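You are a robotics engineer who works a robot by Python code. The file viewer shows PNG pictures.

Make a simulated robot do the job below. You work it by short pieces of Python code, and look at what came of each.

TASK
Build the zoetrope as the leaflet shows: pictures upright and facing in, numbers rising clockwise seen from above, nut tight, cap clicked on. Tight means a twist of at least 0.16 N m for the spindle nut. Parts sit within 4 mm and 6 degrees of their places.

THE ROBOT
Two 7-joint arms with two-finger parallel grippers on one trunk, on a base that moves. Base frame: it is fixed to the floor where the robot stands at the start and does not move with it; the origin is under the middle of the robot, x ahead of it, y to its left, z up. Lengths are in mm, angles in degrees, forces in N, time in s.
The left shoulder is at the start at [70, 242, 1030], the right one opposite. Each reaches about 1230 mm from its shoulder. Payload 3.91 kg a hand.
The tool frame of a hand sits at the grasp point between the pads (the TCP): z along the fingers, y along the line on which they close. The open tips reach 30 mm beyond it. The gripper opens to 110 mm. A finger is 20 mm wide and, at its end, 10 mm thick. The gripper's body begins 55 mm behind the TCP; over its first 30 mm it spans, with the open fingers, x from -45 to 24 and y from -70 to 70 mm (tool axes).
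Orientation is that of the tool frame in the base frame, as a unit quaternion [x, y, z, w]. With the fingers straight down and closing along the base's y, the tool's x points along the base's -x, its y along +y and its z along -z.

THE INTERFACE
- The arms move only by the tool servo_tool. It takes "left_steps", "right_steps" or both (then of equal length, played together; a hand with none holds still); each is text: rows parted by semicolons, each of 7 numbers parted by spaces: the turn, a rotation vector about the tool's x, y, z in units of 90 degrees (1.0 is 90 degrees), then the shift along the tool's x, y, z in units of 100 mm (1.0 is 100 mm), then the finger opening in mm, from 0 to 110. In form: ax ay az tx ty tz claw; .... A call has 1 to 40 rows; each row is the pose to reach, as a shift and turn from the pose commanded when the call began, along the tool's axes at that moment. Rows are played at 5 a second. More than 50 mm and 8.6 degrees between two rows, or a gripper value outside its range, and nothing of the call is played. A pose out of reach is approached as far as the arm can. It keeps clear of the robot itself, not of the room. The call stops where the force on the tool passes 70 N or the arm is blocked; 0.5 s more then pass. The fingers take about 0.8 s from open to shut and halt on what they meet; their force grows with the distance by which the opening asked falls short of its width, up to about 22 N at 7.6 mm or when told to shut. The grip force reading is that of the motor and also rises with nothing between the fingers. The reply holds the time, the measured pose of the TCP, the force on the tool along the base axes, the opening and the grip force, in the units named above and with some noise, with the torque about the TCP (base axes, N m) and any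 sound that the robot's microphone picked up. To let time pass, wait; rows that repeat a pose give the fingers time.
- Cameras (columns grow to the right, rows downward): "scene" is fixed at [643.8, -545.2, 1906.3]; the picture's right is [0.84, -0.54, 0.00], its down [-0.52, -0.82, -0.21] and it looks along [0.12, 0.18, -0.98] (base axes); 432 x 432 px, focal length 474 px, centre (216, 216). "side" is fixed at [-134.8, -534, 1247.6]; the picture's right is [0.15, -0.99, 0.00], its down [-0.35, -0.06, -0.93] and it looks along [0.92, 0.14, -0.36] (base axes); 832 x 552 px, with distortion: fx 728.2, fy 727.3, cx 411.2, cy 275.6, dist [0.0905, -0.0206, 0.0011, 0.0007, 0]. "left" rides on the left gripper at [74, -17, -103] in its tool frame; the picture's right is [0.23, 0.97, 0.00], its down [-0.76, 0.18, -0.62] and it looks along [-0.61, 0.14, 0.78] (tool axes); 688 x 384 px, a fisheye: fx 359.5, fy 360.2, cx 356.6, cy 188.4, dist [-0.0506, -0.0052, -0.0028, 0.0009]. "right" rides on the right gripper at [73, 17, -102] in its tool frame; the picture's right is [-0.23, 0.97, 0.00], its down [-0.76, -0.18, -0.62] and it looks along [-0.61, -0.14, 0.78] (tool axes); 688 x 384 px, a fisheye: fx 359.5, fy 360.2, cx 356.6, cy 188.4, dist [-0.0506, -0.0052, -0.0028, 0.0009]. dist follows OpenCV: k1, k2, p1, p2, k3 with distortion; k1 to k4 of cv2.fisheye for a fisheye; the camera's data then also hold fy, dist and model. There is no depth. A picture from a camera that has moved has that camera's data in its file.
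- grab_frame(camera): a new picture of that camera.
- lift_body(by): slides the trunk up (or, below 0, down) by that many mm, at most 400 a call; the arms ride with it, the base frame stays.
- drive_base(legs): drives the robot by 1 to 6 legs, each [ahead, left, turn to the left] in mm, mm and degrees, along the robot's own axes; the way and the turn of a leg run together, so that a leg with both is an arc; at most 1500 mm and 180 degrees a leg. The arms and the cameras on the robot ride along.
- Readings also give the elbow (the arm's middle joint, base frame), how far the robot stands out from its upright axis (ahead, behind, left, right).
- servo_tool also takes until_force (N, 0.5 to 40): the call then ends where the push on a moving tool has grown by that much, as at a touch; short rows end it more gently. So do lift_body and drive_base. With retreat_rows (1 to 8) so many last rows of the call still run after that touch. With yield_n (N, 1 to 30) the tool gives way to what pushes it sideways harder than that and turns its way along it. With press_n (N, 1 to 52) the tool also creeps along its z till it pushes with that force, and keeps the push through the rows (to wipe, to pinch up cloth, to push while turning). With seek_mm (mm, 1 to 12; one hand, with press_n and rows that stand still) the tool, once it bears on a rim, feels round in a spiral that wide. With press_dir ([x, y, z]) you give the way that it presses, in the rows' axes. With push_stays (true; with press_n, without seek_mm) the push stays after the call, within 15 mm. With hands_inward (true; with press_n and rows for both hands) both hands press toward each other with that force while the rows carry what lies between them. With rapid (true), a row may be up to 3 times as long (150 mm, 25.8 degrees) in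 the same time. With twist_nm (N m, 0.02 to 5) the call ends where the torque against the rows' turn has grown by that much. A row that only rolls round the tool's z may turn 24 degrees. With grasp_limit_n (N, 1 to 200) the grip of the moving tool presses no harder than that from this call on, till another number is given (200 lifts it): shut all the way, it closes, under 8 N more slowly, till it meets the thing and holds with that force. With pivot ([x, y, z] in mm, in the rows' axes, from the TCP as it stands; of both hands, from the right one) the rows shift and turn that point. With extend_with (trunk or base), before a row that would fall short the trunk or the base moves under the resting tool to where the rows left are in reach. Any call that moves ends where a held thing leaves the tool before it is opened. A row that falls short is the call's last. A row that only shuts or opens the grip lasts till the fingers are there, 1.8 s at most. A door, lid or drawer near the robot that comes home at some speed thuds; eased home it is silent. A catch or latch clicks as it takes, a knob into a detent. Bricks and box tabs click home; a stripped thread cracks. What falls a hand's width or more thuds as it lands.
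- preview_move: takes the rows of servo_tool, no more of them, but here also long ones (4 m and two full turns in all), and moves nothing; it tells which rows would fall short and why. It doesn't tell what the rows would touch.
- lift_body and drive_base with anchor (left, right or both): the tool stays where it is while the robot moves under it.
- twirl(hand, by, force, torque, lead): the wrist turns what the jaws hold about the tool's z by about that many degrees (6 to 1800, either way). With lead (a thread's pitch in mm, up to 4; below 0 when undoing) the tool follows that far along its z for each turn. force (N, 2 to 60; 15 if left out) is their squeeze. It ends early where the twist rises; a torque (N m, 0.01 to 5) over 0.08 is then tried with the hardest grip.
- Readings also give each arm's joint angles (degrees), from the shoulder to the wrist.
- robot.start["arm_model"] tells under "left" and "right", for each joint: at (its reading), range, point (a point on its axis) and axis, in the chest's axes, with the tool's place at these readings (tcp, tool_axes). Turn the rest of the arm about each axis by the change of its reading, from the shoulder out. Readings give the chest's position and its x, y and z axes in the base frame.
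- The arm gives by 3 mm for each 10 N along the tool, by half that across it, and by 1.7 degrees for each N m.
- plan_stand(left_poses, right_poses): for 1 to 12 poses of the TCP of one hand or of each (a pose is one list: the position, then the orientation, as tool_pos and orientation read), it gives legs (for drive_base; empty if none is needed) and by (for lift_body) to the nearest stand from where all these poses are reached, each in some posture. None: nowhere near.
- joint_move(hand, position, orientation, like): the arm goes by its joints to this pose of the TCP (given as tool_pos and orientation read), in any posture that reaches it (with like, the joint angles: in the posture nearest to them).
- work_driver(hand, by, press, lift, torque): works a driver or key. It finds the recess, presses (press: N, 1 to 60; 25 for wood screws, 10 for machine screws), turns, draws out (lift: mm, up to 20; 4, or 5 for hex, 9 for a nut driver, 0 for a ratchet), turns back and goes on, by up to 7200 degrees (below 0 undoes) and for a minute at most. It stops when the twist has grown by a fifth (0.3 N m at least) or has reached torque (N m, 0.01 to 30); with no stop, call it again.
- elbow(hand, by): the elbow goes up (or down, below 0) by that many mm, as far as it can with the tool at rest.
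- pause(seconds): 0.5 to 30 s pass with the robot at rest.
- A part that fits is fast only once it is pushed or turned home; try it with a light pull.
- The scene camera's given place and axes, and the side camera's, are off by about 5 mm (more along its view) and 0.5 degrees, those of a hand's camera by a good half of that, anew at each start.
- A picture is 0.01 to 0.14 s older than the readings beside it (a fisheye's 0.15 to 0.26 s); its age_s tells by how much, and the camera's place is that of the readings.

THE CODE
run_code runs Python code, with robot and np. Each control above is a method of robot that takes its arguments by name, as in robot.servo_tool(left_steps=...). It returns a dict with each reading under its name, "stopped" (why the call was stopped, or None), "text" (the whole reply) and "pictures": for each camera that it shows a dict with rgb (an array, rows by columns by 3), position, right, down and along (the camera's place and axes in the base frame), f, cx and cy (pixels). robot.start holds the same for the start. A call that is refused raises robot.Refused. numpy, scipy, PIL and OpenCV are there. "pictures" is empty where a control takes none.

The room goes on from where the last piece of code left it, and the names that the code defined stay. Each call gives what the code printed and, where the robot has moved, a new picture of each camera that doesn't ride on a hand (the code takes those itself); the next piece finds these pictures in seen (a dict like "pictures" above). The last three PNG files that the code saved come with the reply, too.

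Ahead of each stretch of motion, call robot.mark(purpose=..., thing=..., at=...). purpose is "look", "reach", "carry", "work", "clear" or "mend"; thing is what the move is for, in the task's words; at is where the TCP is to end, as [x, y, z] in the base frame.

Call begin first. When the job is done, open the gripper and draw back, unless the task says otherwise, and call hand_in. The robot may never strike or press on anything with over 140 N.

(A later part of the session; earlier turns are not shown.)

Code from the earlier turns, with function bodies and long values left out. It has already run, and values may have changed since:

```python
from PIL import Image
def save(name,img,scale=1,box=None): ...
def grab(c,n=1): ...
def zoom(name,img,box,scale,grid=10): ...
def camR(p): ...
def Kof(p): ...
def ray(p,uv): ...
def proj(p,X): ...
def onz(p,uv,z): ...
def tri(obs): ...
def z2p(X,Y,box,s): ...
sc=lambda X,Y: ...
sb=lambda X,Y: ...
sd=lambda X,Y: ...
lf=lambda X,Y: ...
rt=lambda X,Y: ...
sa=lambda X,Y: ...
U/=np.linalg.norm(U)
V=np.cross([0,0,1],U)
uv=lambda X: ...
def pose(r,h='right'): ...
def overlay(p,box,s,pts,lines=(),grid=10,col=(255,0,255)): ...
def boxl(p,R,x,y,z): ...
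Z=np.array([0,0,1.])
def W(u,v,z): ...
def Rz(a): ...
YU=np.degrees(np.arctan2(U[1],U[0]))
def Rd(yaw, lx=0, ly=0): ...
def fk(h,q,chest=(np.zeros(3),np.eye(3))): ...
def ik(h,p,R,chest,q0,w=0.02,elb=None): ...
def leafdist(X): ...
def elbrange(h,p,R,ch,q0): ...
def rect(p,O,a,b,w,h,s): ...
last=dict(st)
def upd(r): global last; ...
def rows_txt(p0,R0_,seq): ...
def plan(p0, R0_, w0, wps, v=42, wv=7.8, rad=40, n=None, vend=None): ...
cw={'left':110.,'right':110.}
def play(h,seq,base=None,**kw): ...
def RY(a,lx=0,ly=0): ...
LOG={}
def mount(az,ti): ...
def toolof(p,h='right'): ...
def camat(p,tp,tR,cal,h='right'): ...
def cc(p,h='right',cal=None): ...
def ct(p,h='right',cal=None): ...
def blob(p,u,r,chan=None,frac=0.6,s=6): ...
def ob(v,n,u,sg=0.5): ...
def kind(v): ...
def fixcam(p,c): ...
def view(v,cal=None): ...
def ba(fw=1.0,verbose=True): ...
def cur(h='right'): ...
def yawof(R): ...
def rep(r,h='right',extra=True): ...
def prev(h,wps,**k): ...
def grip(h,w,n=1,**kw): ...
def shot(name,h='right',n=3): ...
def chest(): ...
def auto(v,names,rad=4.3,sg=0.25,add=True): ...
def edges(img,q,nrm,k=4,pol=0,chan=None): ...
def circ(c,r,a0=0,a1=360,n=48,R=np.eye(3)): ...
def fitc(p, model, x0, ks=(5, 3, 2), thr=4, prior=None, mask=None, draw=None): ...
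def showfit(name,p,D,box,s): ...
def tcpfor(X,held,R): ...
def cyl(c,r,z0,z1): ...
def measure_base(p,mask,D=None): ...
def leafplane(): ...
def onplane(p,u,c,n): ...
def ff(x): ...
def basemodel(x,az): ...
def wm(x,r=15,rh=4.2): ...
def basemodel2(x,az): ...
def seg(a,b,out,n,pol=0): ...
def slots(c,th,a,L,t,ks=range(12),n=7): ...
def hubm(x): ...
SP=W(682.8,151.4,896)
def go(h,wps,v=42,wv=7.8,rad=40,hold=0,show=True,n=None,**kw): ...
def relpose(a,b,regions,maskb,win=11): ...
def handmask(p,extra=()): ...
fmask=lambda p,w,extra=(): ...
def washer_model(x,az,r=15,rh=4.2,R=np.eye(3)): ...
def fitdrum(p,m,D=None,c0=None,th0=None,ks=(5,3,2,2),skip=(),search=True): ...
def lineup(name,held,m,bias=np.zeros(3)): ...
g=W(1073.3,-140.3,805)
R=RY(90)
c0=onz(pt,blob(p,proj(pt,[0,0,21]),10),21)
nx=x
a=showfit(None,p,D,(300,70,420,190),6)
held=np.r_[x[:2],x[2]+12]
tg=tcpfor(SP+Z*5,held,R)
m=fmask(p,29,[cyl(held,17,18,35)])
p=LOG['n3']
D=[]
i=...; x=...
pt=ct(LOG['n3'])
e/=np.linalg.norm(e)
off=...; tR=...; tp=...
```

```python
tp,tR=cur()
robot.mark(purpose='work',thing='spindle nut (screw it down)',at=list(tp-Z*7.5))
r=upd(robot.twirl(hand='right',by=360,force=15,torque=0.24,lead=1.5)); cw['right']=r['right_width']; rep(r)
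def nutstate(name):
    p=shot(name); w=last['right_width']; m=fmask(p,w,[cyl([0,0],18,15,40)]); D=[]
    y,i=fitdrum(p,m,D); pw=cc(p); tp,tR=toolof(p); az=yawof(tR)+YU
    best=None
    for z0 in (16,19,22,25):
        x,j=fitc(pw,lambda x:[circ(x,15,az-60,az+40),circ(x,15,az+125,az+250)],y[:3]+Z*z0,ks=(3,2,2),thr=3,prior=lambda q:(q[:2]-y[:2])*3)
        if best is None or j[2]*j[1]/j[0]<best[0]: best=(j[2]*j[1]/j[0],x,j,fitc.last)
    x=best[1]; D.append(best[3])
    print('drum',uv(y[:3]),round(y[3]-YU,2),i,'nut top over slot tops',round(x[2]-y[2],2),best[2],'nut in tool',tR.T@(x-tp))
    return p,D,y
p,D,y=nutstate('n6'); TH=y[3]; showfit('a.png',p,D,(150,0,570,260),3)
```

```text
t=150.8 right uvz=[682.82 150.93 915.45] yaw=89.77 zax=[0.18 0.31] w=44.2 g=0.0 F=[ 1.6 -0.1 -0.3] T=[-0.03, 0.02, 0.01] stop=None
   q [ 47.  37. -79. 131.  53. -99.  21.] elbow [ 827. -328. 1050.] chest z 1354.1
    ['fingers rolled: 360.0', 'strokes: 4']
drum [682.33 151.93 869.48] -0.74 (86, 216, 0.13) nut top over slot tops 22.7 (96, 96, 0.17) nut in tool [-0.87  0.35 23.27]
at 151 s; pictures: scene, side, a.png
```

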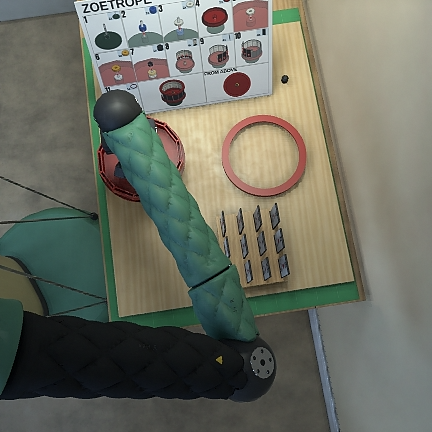

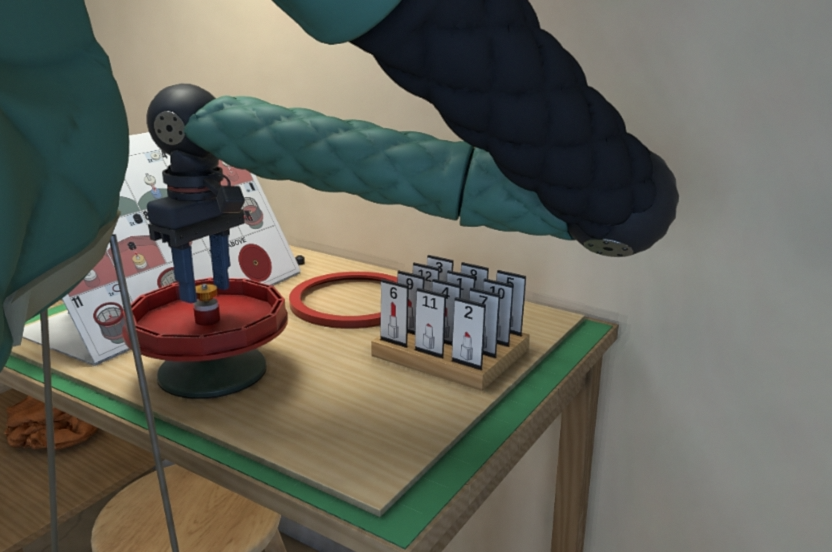

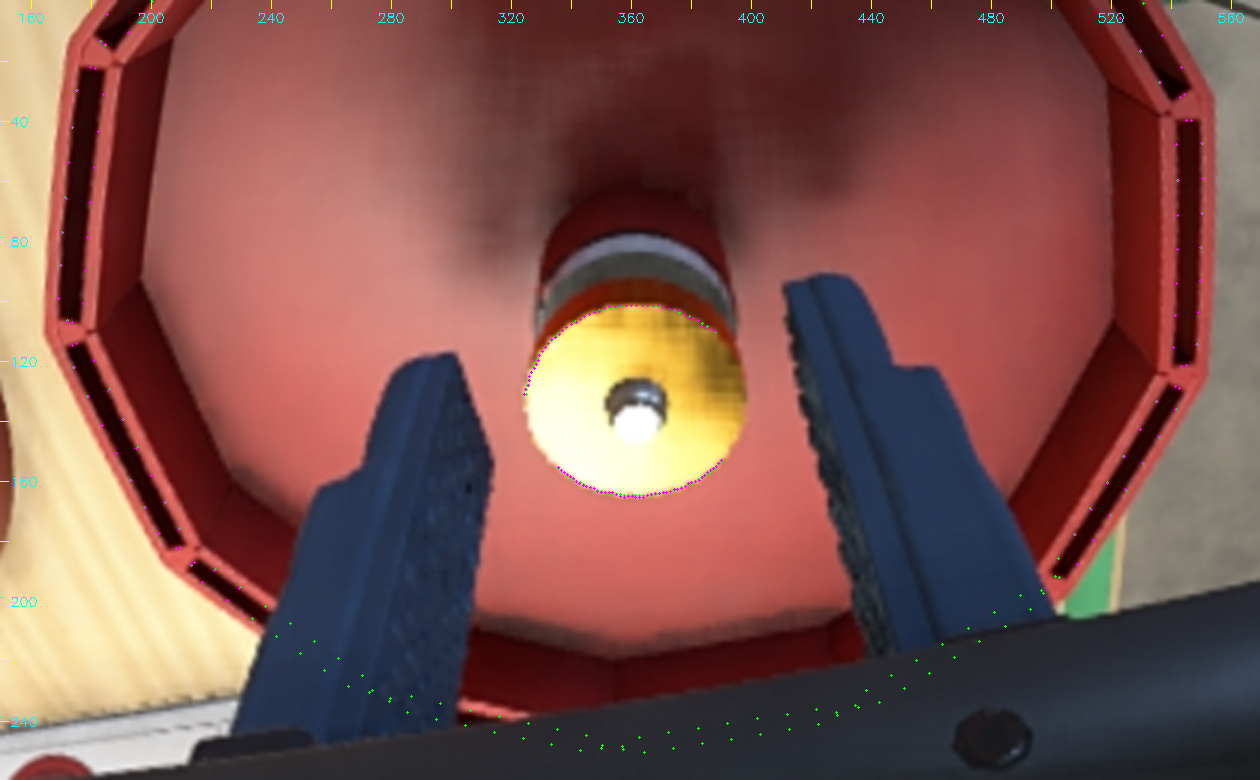

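```python
r=upd(robot.twirl(hand='right',by=1800,force=15,torque=0.24,lead=1.25)); cw['right']=r['right_width']; rep(r)
p,D,y=nutstate('n7'); TH=y[3]; showfit('a.png',p,D,(150,0,570,260),3)
zoom('b.png',grab('side',8)['rgb'],(175,265,240,330),10,10)
```

```text
t=222.8 right uvz=[682.87 151.33 912.55] yaw=103.94 zax=[0.13 0.19] w=42.4 g=0.1 F=[-0.7 -0.5  0.2] T=[-0.02, 0.0, -0.01] stop=the twist at the wrist rose to the torque asked for
   q [ 49.  37. -82. 131.  54. -97.   8.] elbow [ 837. -331. 1063.] chest z 1354.1
    ['fingers rolled: 1043.0', 'strokes: 9', 'stopped: the twist at the wrist rose to the torque asked for']
drum [682.54 152.   868.65] -0.69 (84, 216, 0.14) nut top over slot tops 18.47 (96, 96, 0.14) nut in tool [-0.94  0.01 25.42]
at 223 s; pictures: scene, side, a.png, b.png
```

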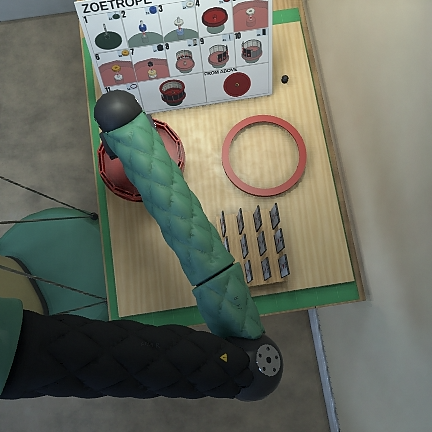

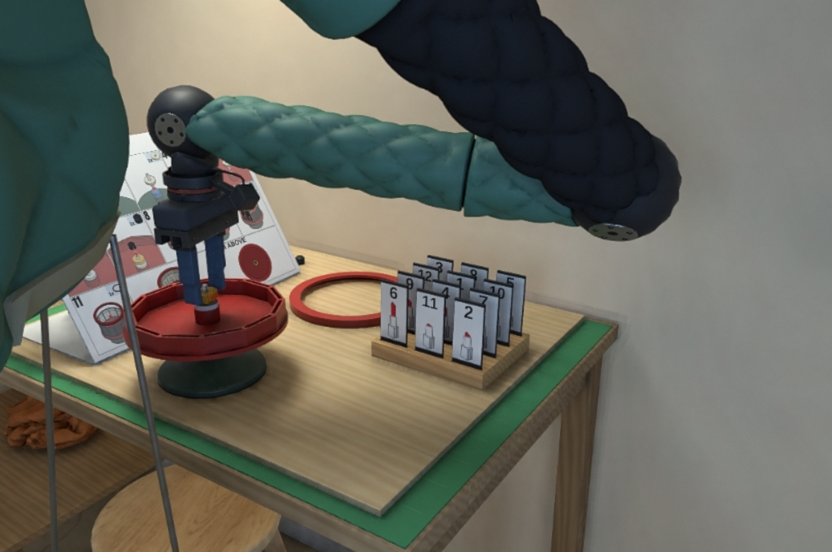

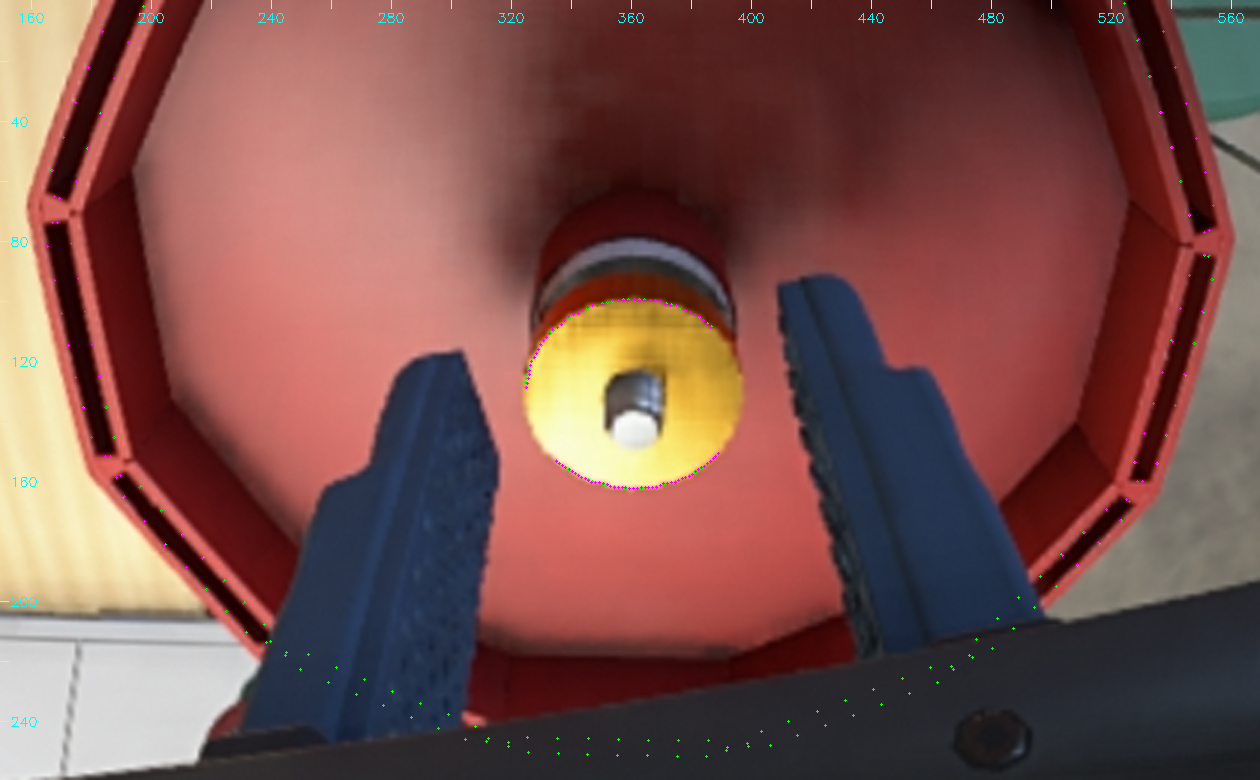

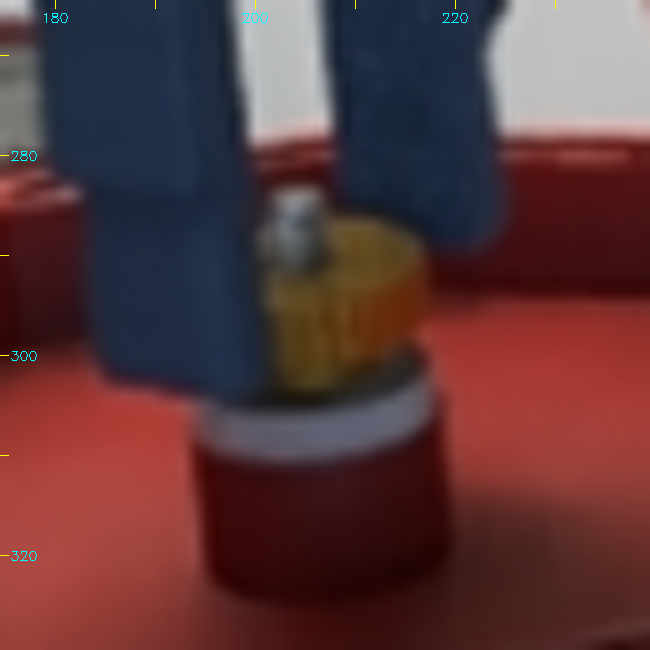

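```python
def boxpts(x,y,z,n=9):
    g=np.array(np.meshgrid(np.linspace(*x,n),np.linspace(*y,n),np.linspace(*z,n))).reshape(3,-1).T; return g
def handpts(w):
    P_=[boxpts((-24,24),(-53,53),(-60,-112),15),boxpts((-46,-24),(-22,22),(-62,-112)),boxpts((62,102),(0,38),(-93,-138)),boxpts((24,80),(2,26),(-118,-140))]
    for s in(-1,1): P_+=[boxpts((-10,10),(s*w/2,s*(w/2+10)),(31,0),6),boxpts((-11,11),(s*w/2,s*(w/2+16)),(0,-60),7)]
    a=np.linspace(0,6.28,24); P_+=[np.c_[r*np.cos(a),r*np.sin(a),0*a+z] for r,z in((33,-120),(33,-150),(48,-175),(50,-190),(48,-205))]
    return np.vstack(P_)
def leafd(X):
    u=X@U; vz=np.c_[X@V,X[:,2]]; a=np.array([300,773.]); d=np.array([0.4816,0.8764]); s=np.clip((vz-a)@d,0,305)
    return np.hypot(np.linalg.norm(vz-a-s[:,None]*d,axis=1),np.maximum(0,np.maximum(u-1030,610-u)))
for yaw in (45,60,75,90,120,135,150):
    o=[]
    for ly in (0,-5,-10,-15,-20):
        R=RY(yaw,0,ly); tp=W(1070,334,778)-R@[0,0,30]; X=handpts(32)@R.T+tp
        o.append((ly,round(leafd(X).min()),round(1167-(X@U).max())))
    print(yaw,o)
```

```text
45 [(0, 0, 43), (-5, 0, 48), (-10, 0, 54), (-15, 0, 60), (-20, 0, 65)]
60 [(0, 0, 39), (-5, 0, 43), (-10, 0, 47), (-15, 0, 51), (-20, 0, 55)]
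75 [(0, 0, 40), (-5, 0, 42), (-10, 0, 44), (-15, 4, 46), (-20, 3, 48)]
90 [(0, 0, 44), (-5, 3, 44), (-10, 8, 44), (-15, 8, 44), (-20, 8, 44)]
120 [(0, 0, 39), (-5, 2, 33), (-10, 10, 27), (-15, 11, 19), (-20, 12, 10)]
135 [(0, 0, 25), (-5, 6, 15), (-10, 14, 5), (-15, 16, -3), (-20, 19, -11)]
150 [(0, 0, 9), (-5, 8, -4), (-10, 16, -15), (-15, 21, -26), (-20, 21, -36)]
at 223 s; pictures: none, as the robot has not moved
```

```python
tp,tR=cur(); RC=RY(104,0,-13)
gc=W(1071,334,778)-RC@[0,0,30]
robot.mark(purpose='reach',thing='black cap',at=list(gc))
r=go('right',[(np.r_[tp[:2],962],tR,42),(W(1050,230,925),RC,32),(gc-RC[:,2]*32-V*14,RC,32)],rad=40,hold=2)
p=shot('c1'); zoom('a.png',p['rgb'],(0,0,688,384),2,20)
im=(np.clip(p['rgb']/255.,0,1)**0.6*255).astype(np.uint8); zoom('b.png',im,(300,60,420,180),8,10)
```

```text
t=226.3 right uvz=[1075.08  308.17  839.55] yaw=104.34 zax=[-3.07 12.6 ] w=32.3 g=0.1 F=[-0.2 -0.2 -0.8] T=[0.03, -0.01, -0.02] stop=None
   q [ 57.  24. -71.  74.  67. -75. -36.] elbow [ 872. -196. 1089.] chest z 1354.0
at 226 s; pictures: scene, side, a.png, b.png
```

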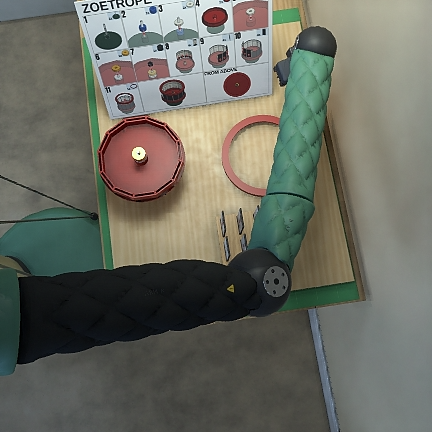

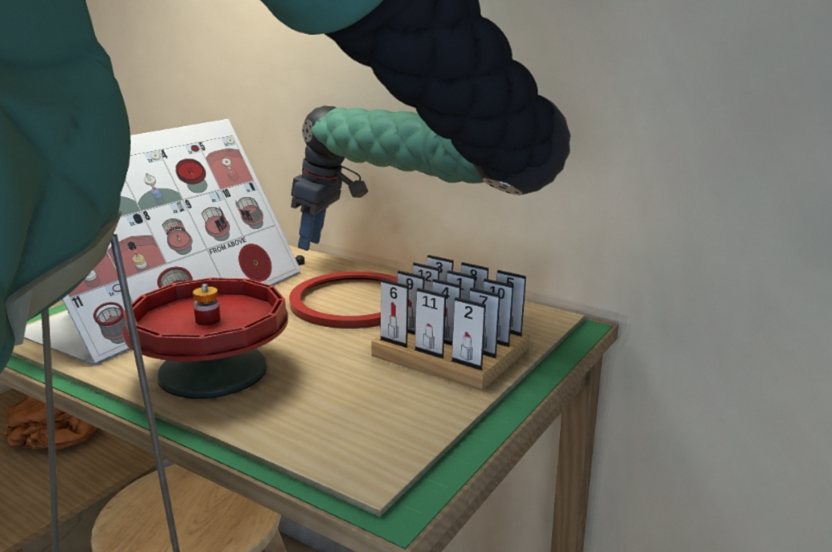

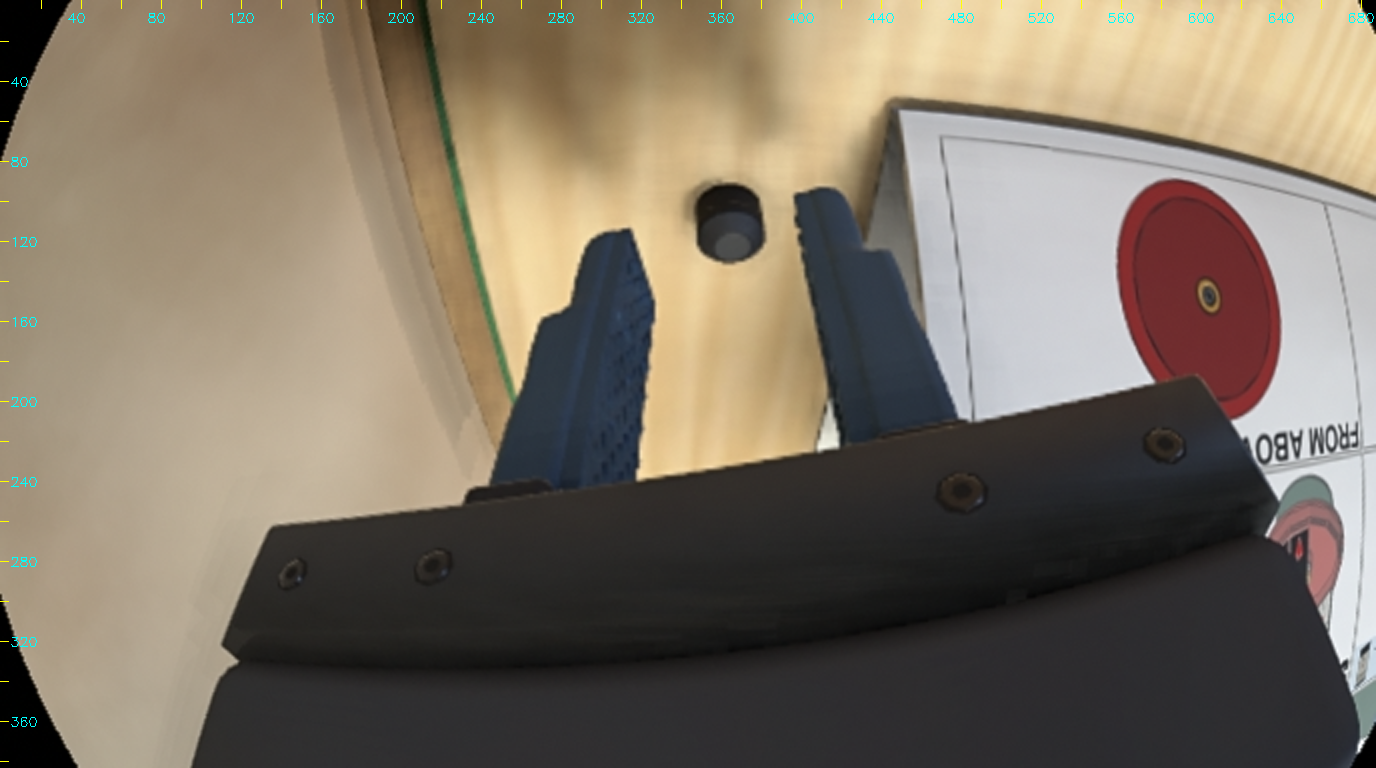

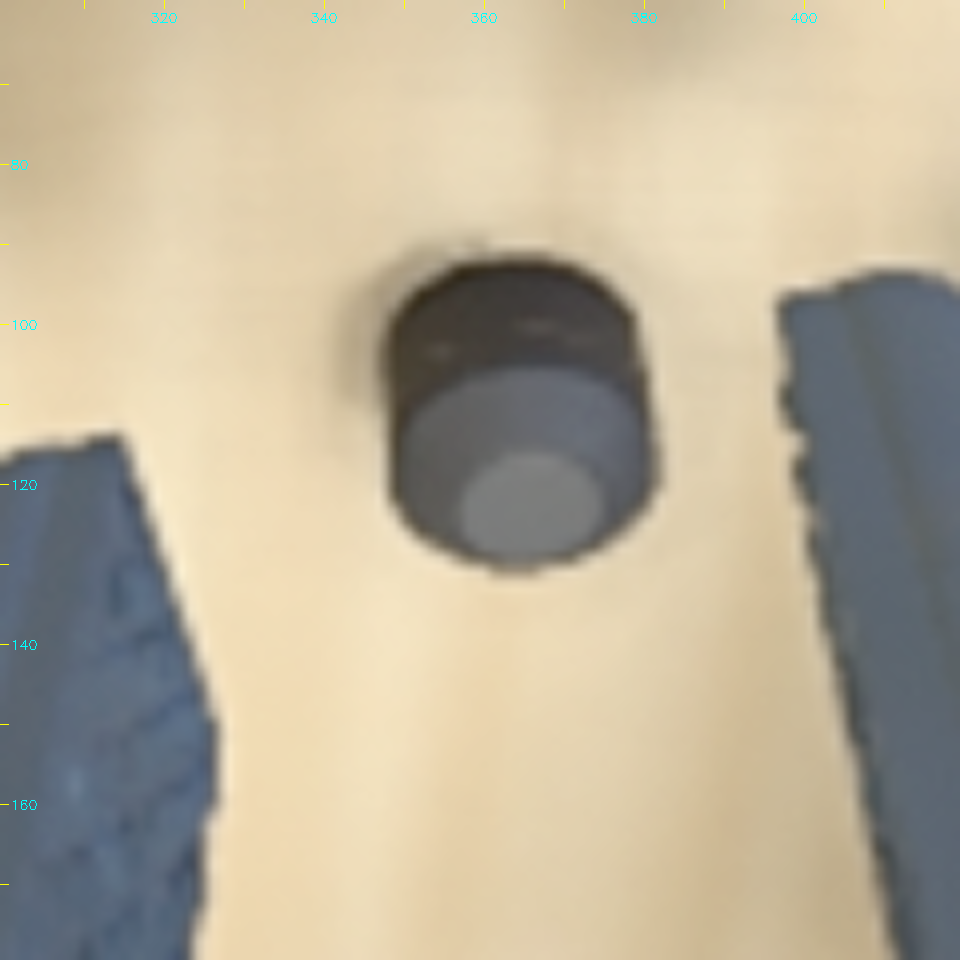

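```python
p=LOG['c1']; pg=dict(p); pg['rgb']=(np.clip(p['rgb']/255.,0,1)**0.6*255).astype(np.uint8); pw=cc(pg); D=[]
c0=onz(pw,(365.8,122.8),787); az=np.degrees(np.arctan2(*(c0-pw['position'])[1::-1]))
def capm(x,az,d,up=Z,R=np.eye(3)):
    b=x[:3]; r,h1,h2,r2=d
    M=[circ(b,r,az+105,az+255,30,R),circ(b+up*h1,r,az+115,az+245,30,R),circ(b+up*h2,r2,az+70,az+290,30,R)]
    for s in(-1,1):
        e=R@np.array([np.cos(np.radians(az+s*92)),np.sin(np.radians(az+s*92)),0]); M.append(seg(b+e*r+up*3,b+e*r+up*(h1-1),e,8))
    M.append(circ(b+up*h1,r,az-80,az-35,8,R)); M.append(circ(b+up*h1,r,az+35,az+80,8,R))
    return M
x,i=fitc(pw,lambda x:capm(np.r_[x[:2],771],az,x[2:]),[c0[0],c0[1],8.5,12,16,4.5],ks=(3,2,2),thr=2,draw=D); print(uv(np.r_[x[:2],771]),x[2:],i)
CAPD=x[2:]; capb=np.r_[x[:2],771]
showfit('a.png',pg,D,(330,75,400,145),10)
print('leaflet edge',[np.round(uv(onplane(pw,q,*leafplane())[0])) for q in[(450,56),(462,160)]])
```

```text
[1068.6   334.55  771.  ] [ 8.68 12.06 15.51  4.47] (119, 122, 0.15)
leaflet edge [array([1027.,  301.,  774.]), array([1028.,  326.,  820.])]
at 226 s; pictures: a.png
```

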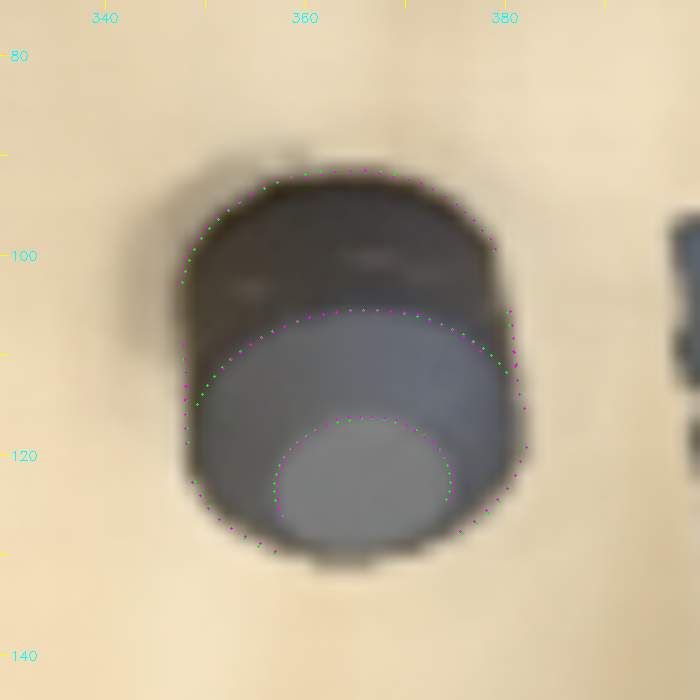

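```python
gc=capb+Z*4.7+U*0.7-RC@[1,0,31]
r=go('right',[(gc+Z*14-V*3,RC,32),(gc,RC,32)],v=12,rad=10,hold=1)
r=grip('right',0)
p=shot('c2'); pg=dict(p); pg['rgb']=(np.clip(p['rgb']/255.,0,1)**0.6*255).astype(np.uint8); tp,tR=toolof(p); D=[]
Rcap=tR.T  # world axes in the tool frame
def capfit(pg,x0,D):
    pt=ct(pg); d=Rcap.T@(x0-pt['position']); az=np.degrees(np.arctan2(d[1],d[0]))
    return fitc(pt,lambda x:capm(x,az,CAPD,Rcap[:,2],Rcap),x0,ks=(4,3,2,2),thr=2,draw=D,mask=fmask(pg,20),prior=lambda y:[(y[2]-x0[2])*0.3])
x0=tR.T@(capb-tp); x0[1]=0
x,i=capfit(pg,x0,D); print(x0,x,i); held=x
a=showfit(None,pg,D,(320,80,400,160),8); Image.fromarray(a).save('a.png')
```

```text
t=227.8 right uvz=[1068.95  328.55  806.12] yaw=103.82 zax=[-2.95 12.5 ] w=32.3 g=0.0 F=[ 0.  -0.5  0.9] T=[0.02, 0.0, 0.04] stop=None
   q [ 56.  21. -72.  70.  66. -72. -36.] elbow [ 866. -167. 1078.] chest z 1355.9
t=228.8 right uvz=[1070.03  328.82  806.35] yaw=103.86 zax=[-2.83 12.41] w=17.0 g=21.8 F=[-1.   0.  -0.5] T=[0.0, 0.0, -0.04] stop=None
[ 2.09  0.   35.78] [ 4.13  0.31 32.68] (74, 122, 0.24)
at 229 s; pictures: scene, side, a.png
```

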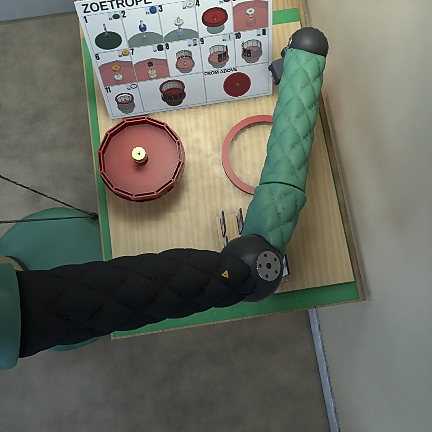

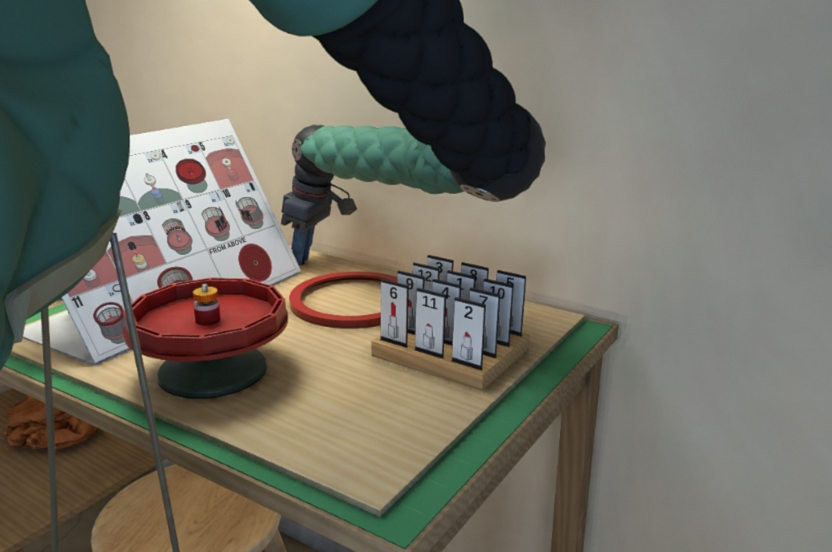

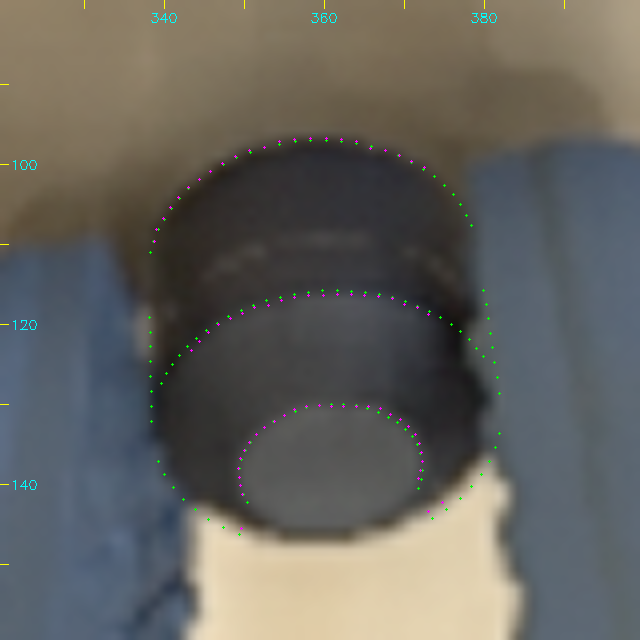

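```python
CAPD=np.array([8.95,12.2,15.9,4.55])
x,i=capfit(pg,np.array([2.1,-0.1,36.2]),[]); print(x,i); held=x
Rg=cur()[1]; R=RY(104,0,-12.8); print(np.degrees(uv(R[:,2])[:2]))
tg=tcpfor(SP+Z*5,held,R); tp,tR=cur()
robot.mark(purpose='carry',thing='black cap onto the spindle',at=list(tg-Z*15))
r=go('right',[(tp+Z*30-V*12+U*3,R,0),(W(1050,220,930),R,0),(np.r_[tg[:2],965],R,0),(tg,R,0)],rad=40,hold=3)
m=fmask(p,18,[cyl(held,12,18,38)])
off,h,y=lineup('c3',held,m); p=LOG['c3']; D=[]
pg=dict(p); pg['rgb']=(np.clip(p['rgb']/255.,0,1)**0.6*255).astype(np.uint8)
x,i=capfit(pg,held,D); print('cap',x,i)
Image.fromarray(np.hstack([showfit(None,pg,D,(315,50,405,160),7),zoom(None,grab('side',8)['rgb'],(175,250,240,320),11,10)])).save('a.png')
```

```text
[ 2.23 -0.1  36.49] (74, 122, 0.25)
[-3.07 12.32]
t=232.7 right uvz=[684.   145.42 937.83] yaw=103.64 zax=[-3.32 12.43] w=17.0 g=22.0 F=[0.5 0.6 0. ] T=[-0.01, 0.0, -0.06] stop=None
   q [ 45.  43. -76. 135.  54. -86.   5.] elbow [ 819. -383. 1069.] chest z 1354.8
drum [681.76 153.26 868.38] -0.8 (107, 216, 0.17) offset [-0.74  2.01] height over slot tops 33.39
cap [ 1.54 -0.25 37.79] (77, 122, 0.33)
at 233 s; pictures: scene, side, a.png
```

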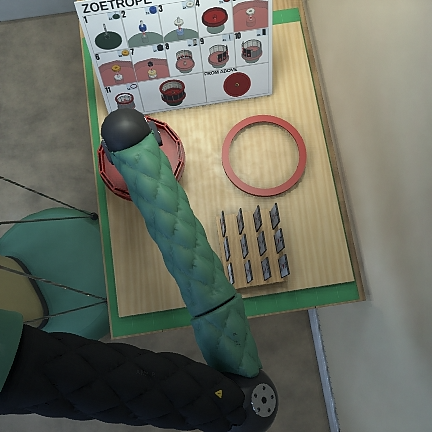

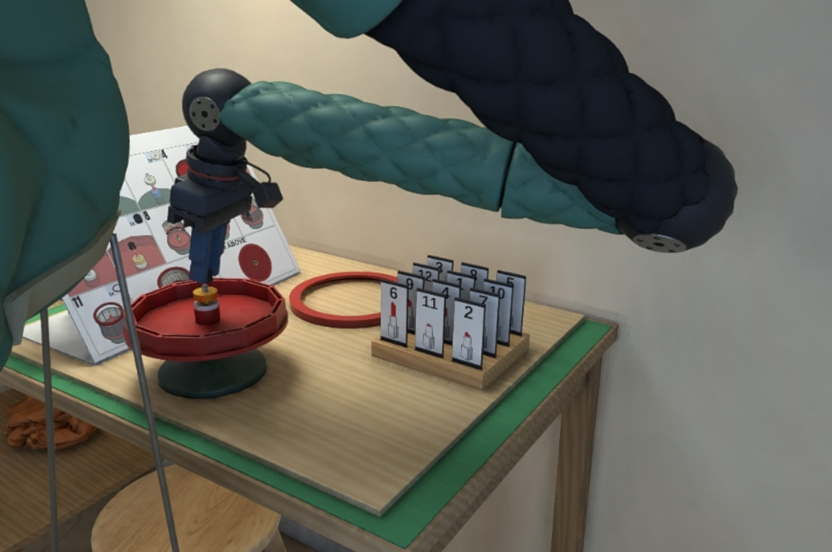

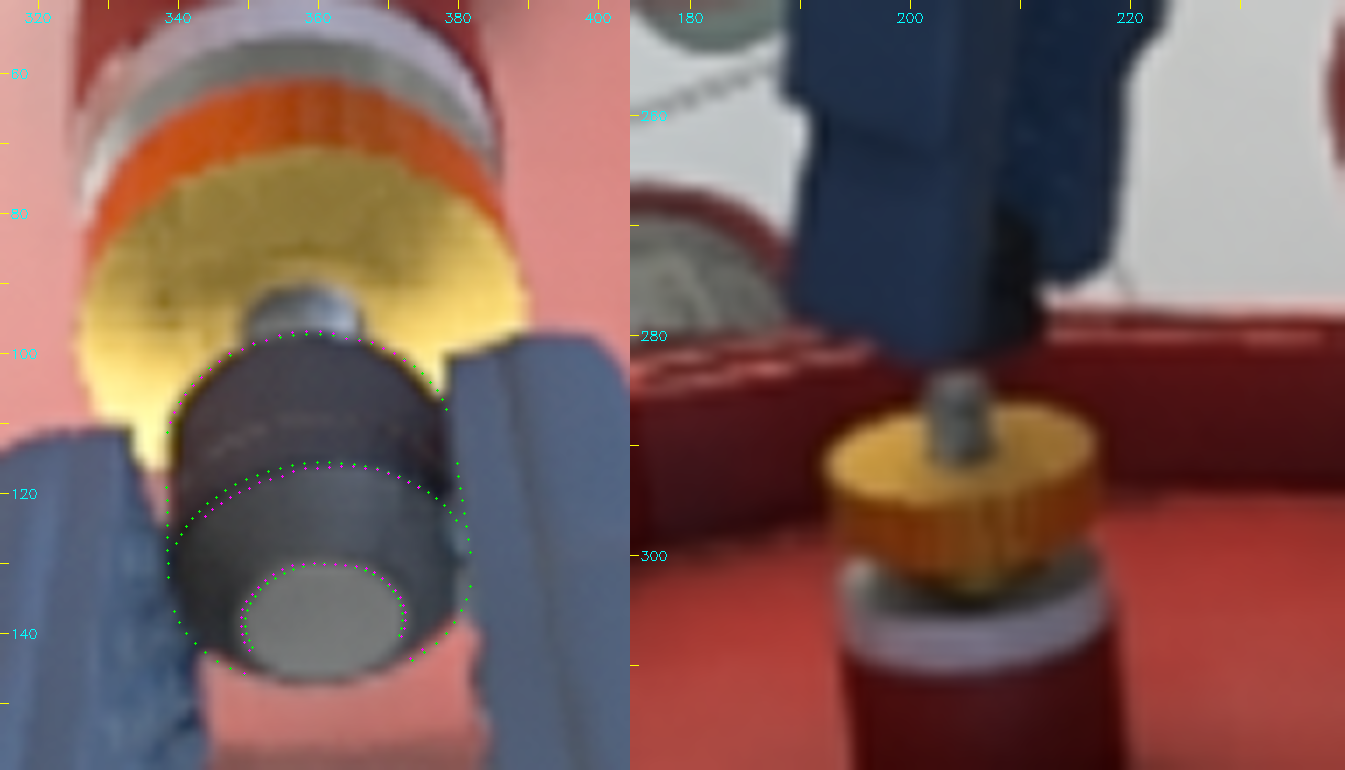

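```python
tp,tR=cur()
r=go('right',[(tp+off-Z*2.5,tR,0)],v=2.5,hold=2)
off,h,y=lineup('c4',held,m)
if np.linalg.norm(off)<1.5:
    tp,tR=cur()
    robot.mark(purpose='work',thing='black cap (press it home)',at=list(tp+off-Z*12))
    r=go('right',[(tp+off-Z*0.2,tR,0),(tp+off-U*0.2-Z*16,tR,0)],v=1.5,rad=0.5,until_force=12,hold=1)
    off,h,y=lineup('c5',held,m); p=LOG['c5']; D=[]
    pg=dict(p); pg['rgb']=(np.clip(p['rgb']/255.,0,1)**0.6*255).astype(np.uint8)
    x,i=capfit(pg,held,D); print('cap',x,i)
    Image.fromarray(np.hstack([showfit(None,pg,D,(315,50,405,160),7),zoom(None,grab('side',8)['rgb'],(175,250,240,320),11,10)])).save('a.png')
```

```text
t=233.8 right uvz=[683.63 146.27 935.96] yaw=103.64 zax=[-3.31 12.44] w=17.0 g=21.3 F=[ 0.2 -0.8 -0.7] T=[0.01, 0.0, 0.03] stop=None
   q [ 45.  42. -76. 134.  54. -86.   5.] elbow [ 820. -382. 1063.] chest z 1354.8
drum [682.55 152.01 868.59] -0.79 (106, 216, 0.17) offset [ 0.42 -0.1 ] height over slot tops 31.31
t=237.2 right uvz=[684.77 146.32 924.37] yaw=103.79 zax=[-3.4  12.55] w=17.0 g=21.8 F=[-1.8  0.3  1. ] T=[-0.02, -0.02, 0.0] stop=stopped in row 14 (right hand): the force on the tool changed by as much as was asked; the commanded pose now lies on the row's line, as far along as the tool got
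   q [ 44.  42. -76. 134.  52. -85.   4.] elbow [ 814. -379. 1059.] chest z 1354.7
    ['heard: snap', "stopped in row 14 (right hand): the force on the tool changed by as much as was asked; the commanded pose now lies on the row's line, as far along as the tool got"]
drum [683.1  151.6  869.06] -0.66 (110, 216, 0.16) offset [-0.12 -0.63] height over slot tops 19.26
cap [ 3.35  0.06 34.57] (73, 122, 0.28)
at 237 s; pictures: scene, side, a.png
```

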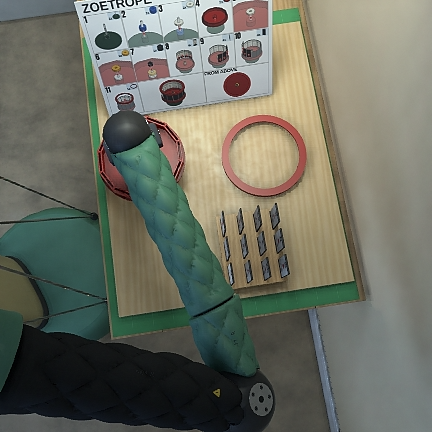

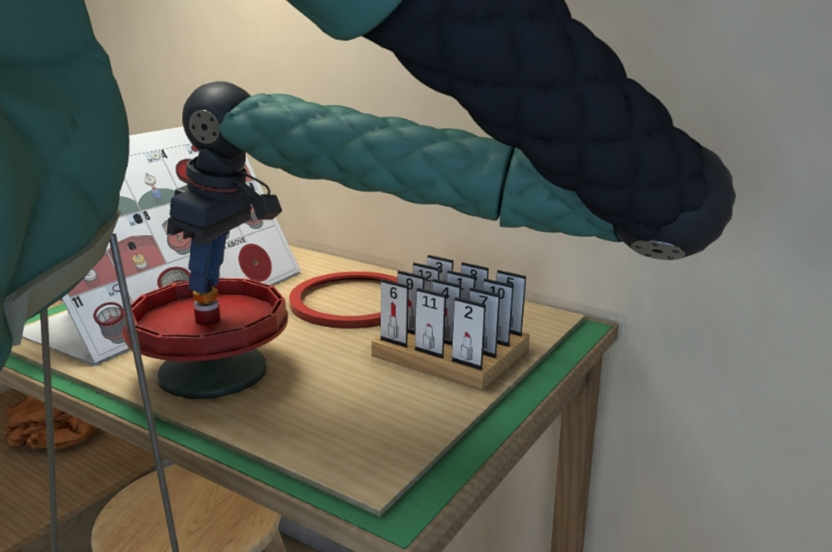

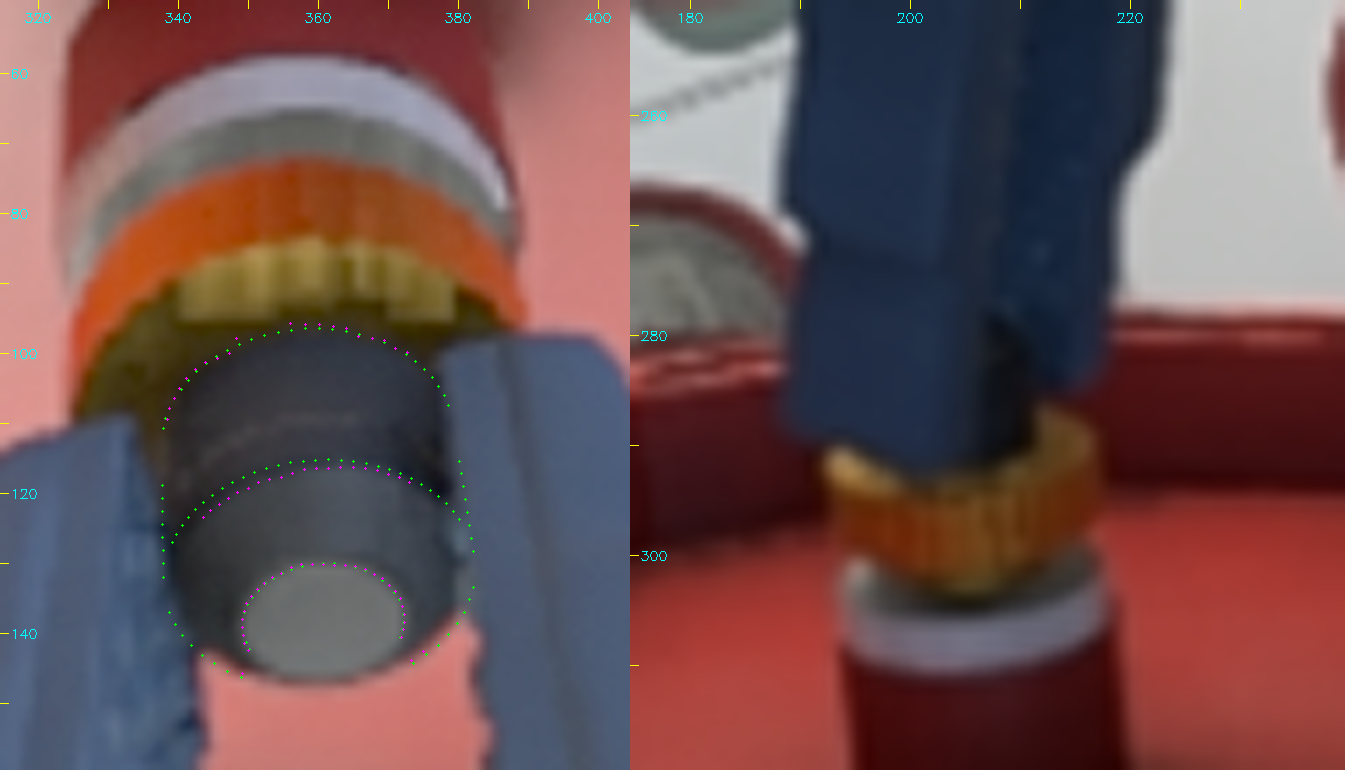

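```python
tp,tR=cur()
robot.mark(purpose='work',thing='black cap (light pull to check)',at=list(tp+Z*1.5))
r=go('right',[(tp+Z*3,tR,0)],n=6,until_force=3.5)
off,h,y=lineup('c6',held,m)
```

```text
t=238.4 right uvz=[684.84 146.33 924.44] yaw=103.79 zax=[-3.41 12.54] w=17.0 g=22.0 F=[-2.  -0.4  0.3] T=[-0.01, 0.05, 0.01] stop=stopped in row 3 (right hand): the force on the tool changed by as much as was asked; the commanded pose now lies on the row's line, as far along as the tool got
   q [ 44.  42. -76. 134.  52. -85.   4.] elbow [ 818. -382. 1058.] chest z 1354.8
    ["stopped in row 3 (right hand): the force on the tool changed by as much as was asked; the commanded pose now lies on the row's line, as far along as the tool got"]
drum [683.07 151.61 869.13] -0.74 (110, 216, 0.16) offset [-0.22 -0.62] height over slot tops 19.27
at 238 s; pictures: scene, side
```

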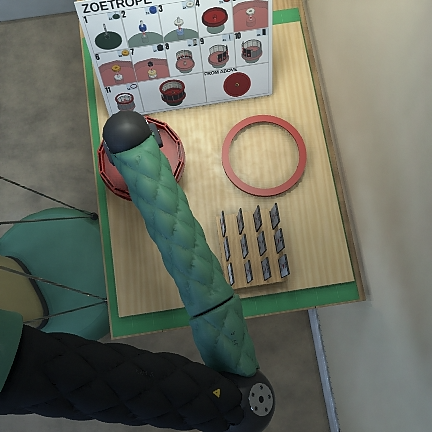

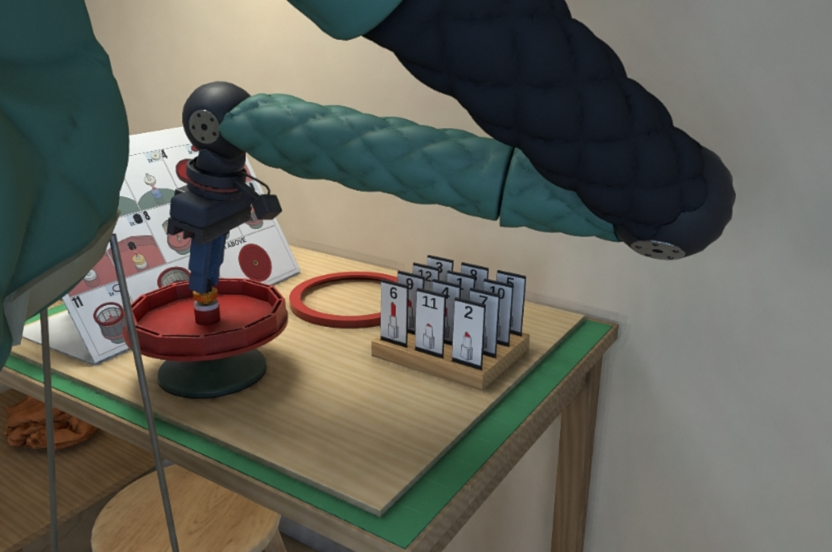

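```python
tp,tR=cur()
robot.mark(purpose='clear',thing='black cap',at=list(tp+Z*45))
r=grip('right',30)
RK={n:(r_,c_) for r_,row in enumerate([(6,11,2),(9,4,7),(12,1,10),(3,8,5)]) for c_,n in enumerate(row)}
def rackpos(n): r_,c_=RK[n]; return W(850.5+40*r_,-31-58*c_,882)
g=rackpos(1)
robot.mark(purpose='reach',thing='picture card 1',at=list(g+Z*6))
r=go('right',[(tp+Z*55-V*8,tR,30),(g+Z*90,RY(90),22),(g+Z*50,RY(90),22)],rad=40,hold=2)
p=shot('k1'); zoom('a.png',p['rgb'],(0,0,688,384),2,20)
Image.fromarray(np.hstack([zoom(None,grab('side',8)['rgb'],(175,260,240,330),10,10)])).save('b.png')
```

```text
t=238.9 right uvz=[685.16 146.03 923.1 ] yaw=103.72 zax=[-3.27 12.93] w=29.9 g=0.0 F=[-0.3 -0.  -0.3] T=[-0.01, -0.01, -0.01] stop=None
t=242.6 right uvz=[929.81 -87.79 934.88] yaw=90.16 zax=[-0.14 -0.3 ] w=22.0 g=0.1 F=[ 0.2  0.4 -0.1] T=[0.01, -0.02, -0.03] stop=None
   q [ 48.  67. -68. 121.  67. -83. -14.] elbow [ 770. -559. 1202.] chest z 1355.0
at 243 s; pictures: scene, side, a.png, b.png
```

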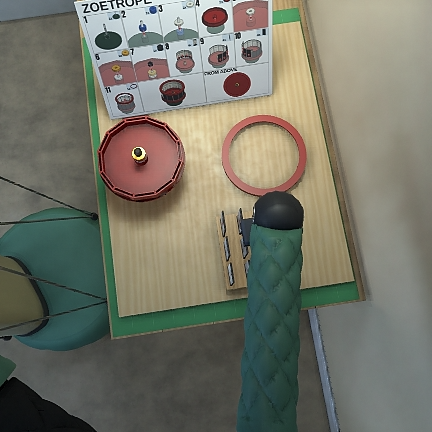

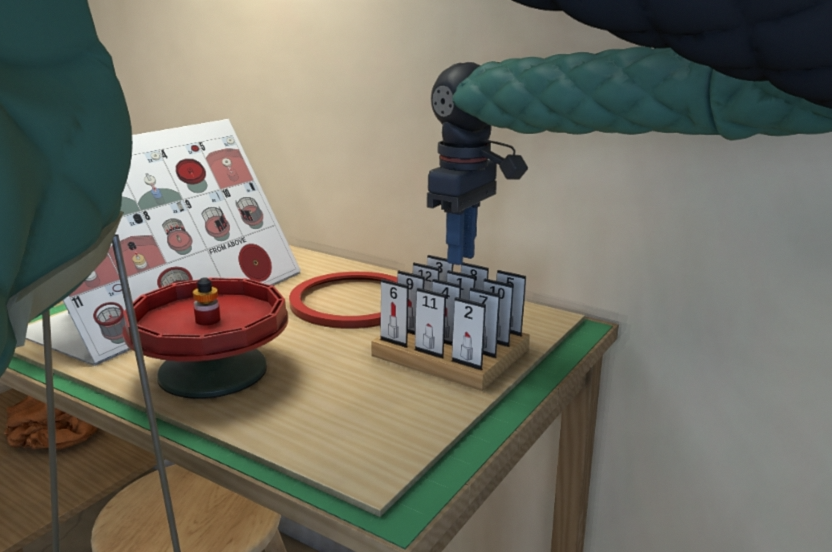

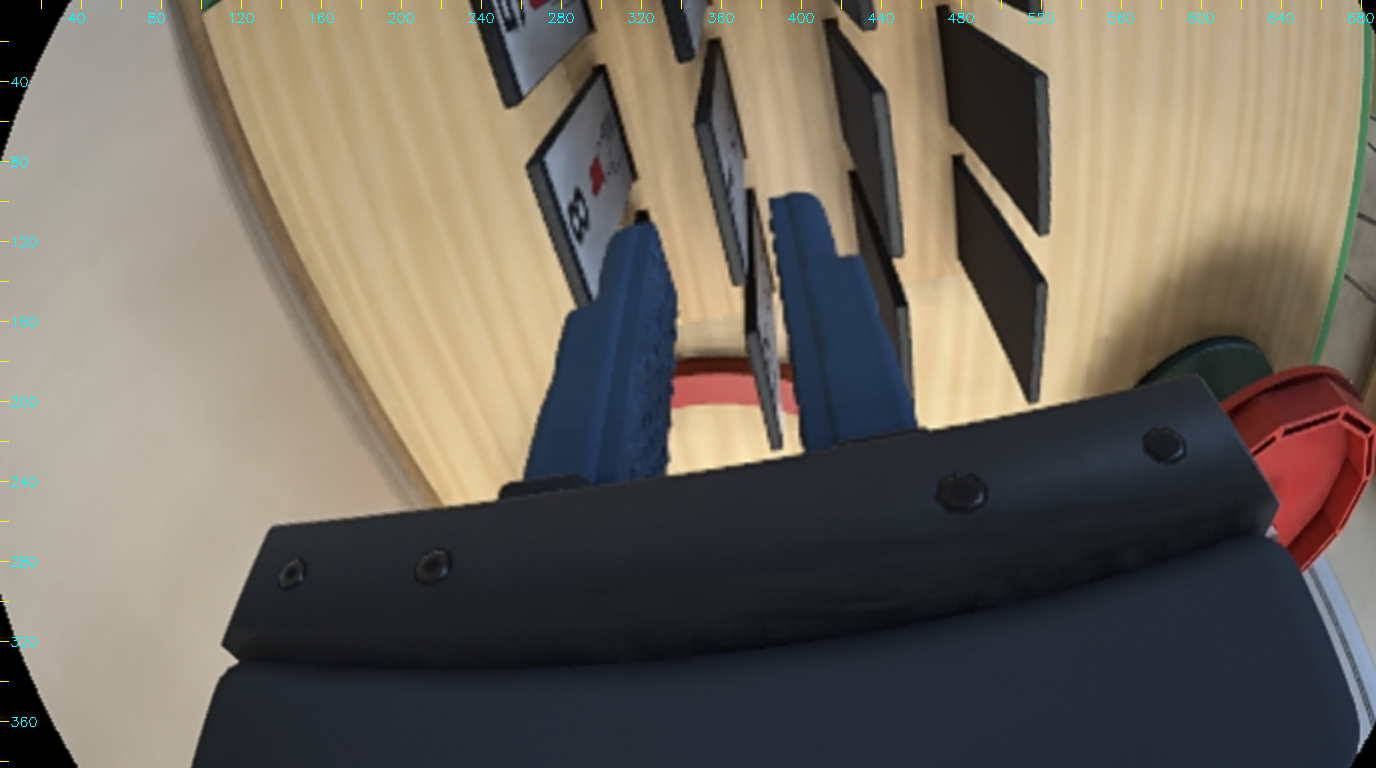

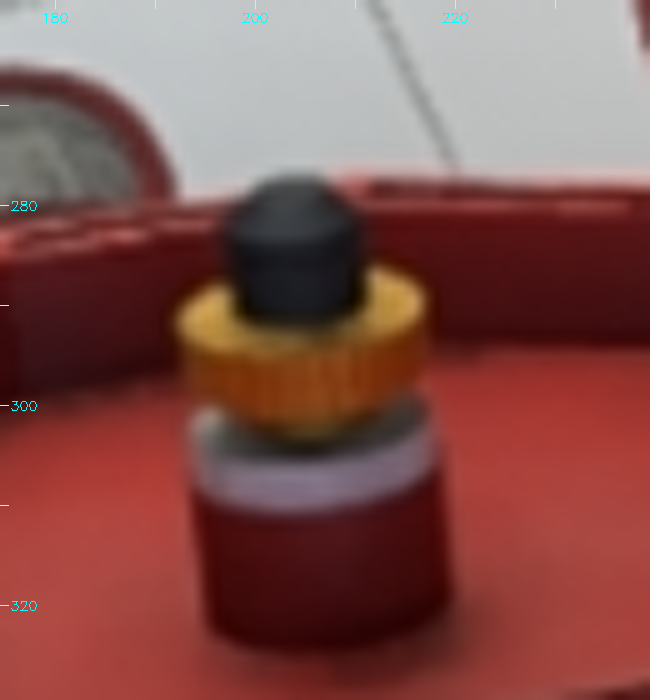

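```python
p=LOG['k1']; pw=cc(p)
def gam(p,g=0.6):
    q=dict(p); q['rgb']=(np.clip(p['rgb']/255.,0,1)**g*255).astype(np.uint8); return q
def cardbox(c,R,w,t,h): 
    # c: middle of the top face; R columns: along width, normal, down
    return boxl(c,R,(-w/2,w/2),(-t/2,t/2),(0,h))
L=[]
for n in RK: L+=cardbox(rackpos(n),RY(90),44,4,91)
Image.fromarray(overlay(cc(gam(p)),(230,0,540,240),5,[],L)).save('a.png')
zoom('b.png',gam(p)['rgb'],(320,0,420,160),8,10)
```

```text
at 243 s; pictures: a.png, b.png
```

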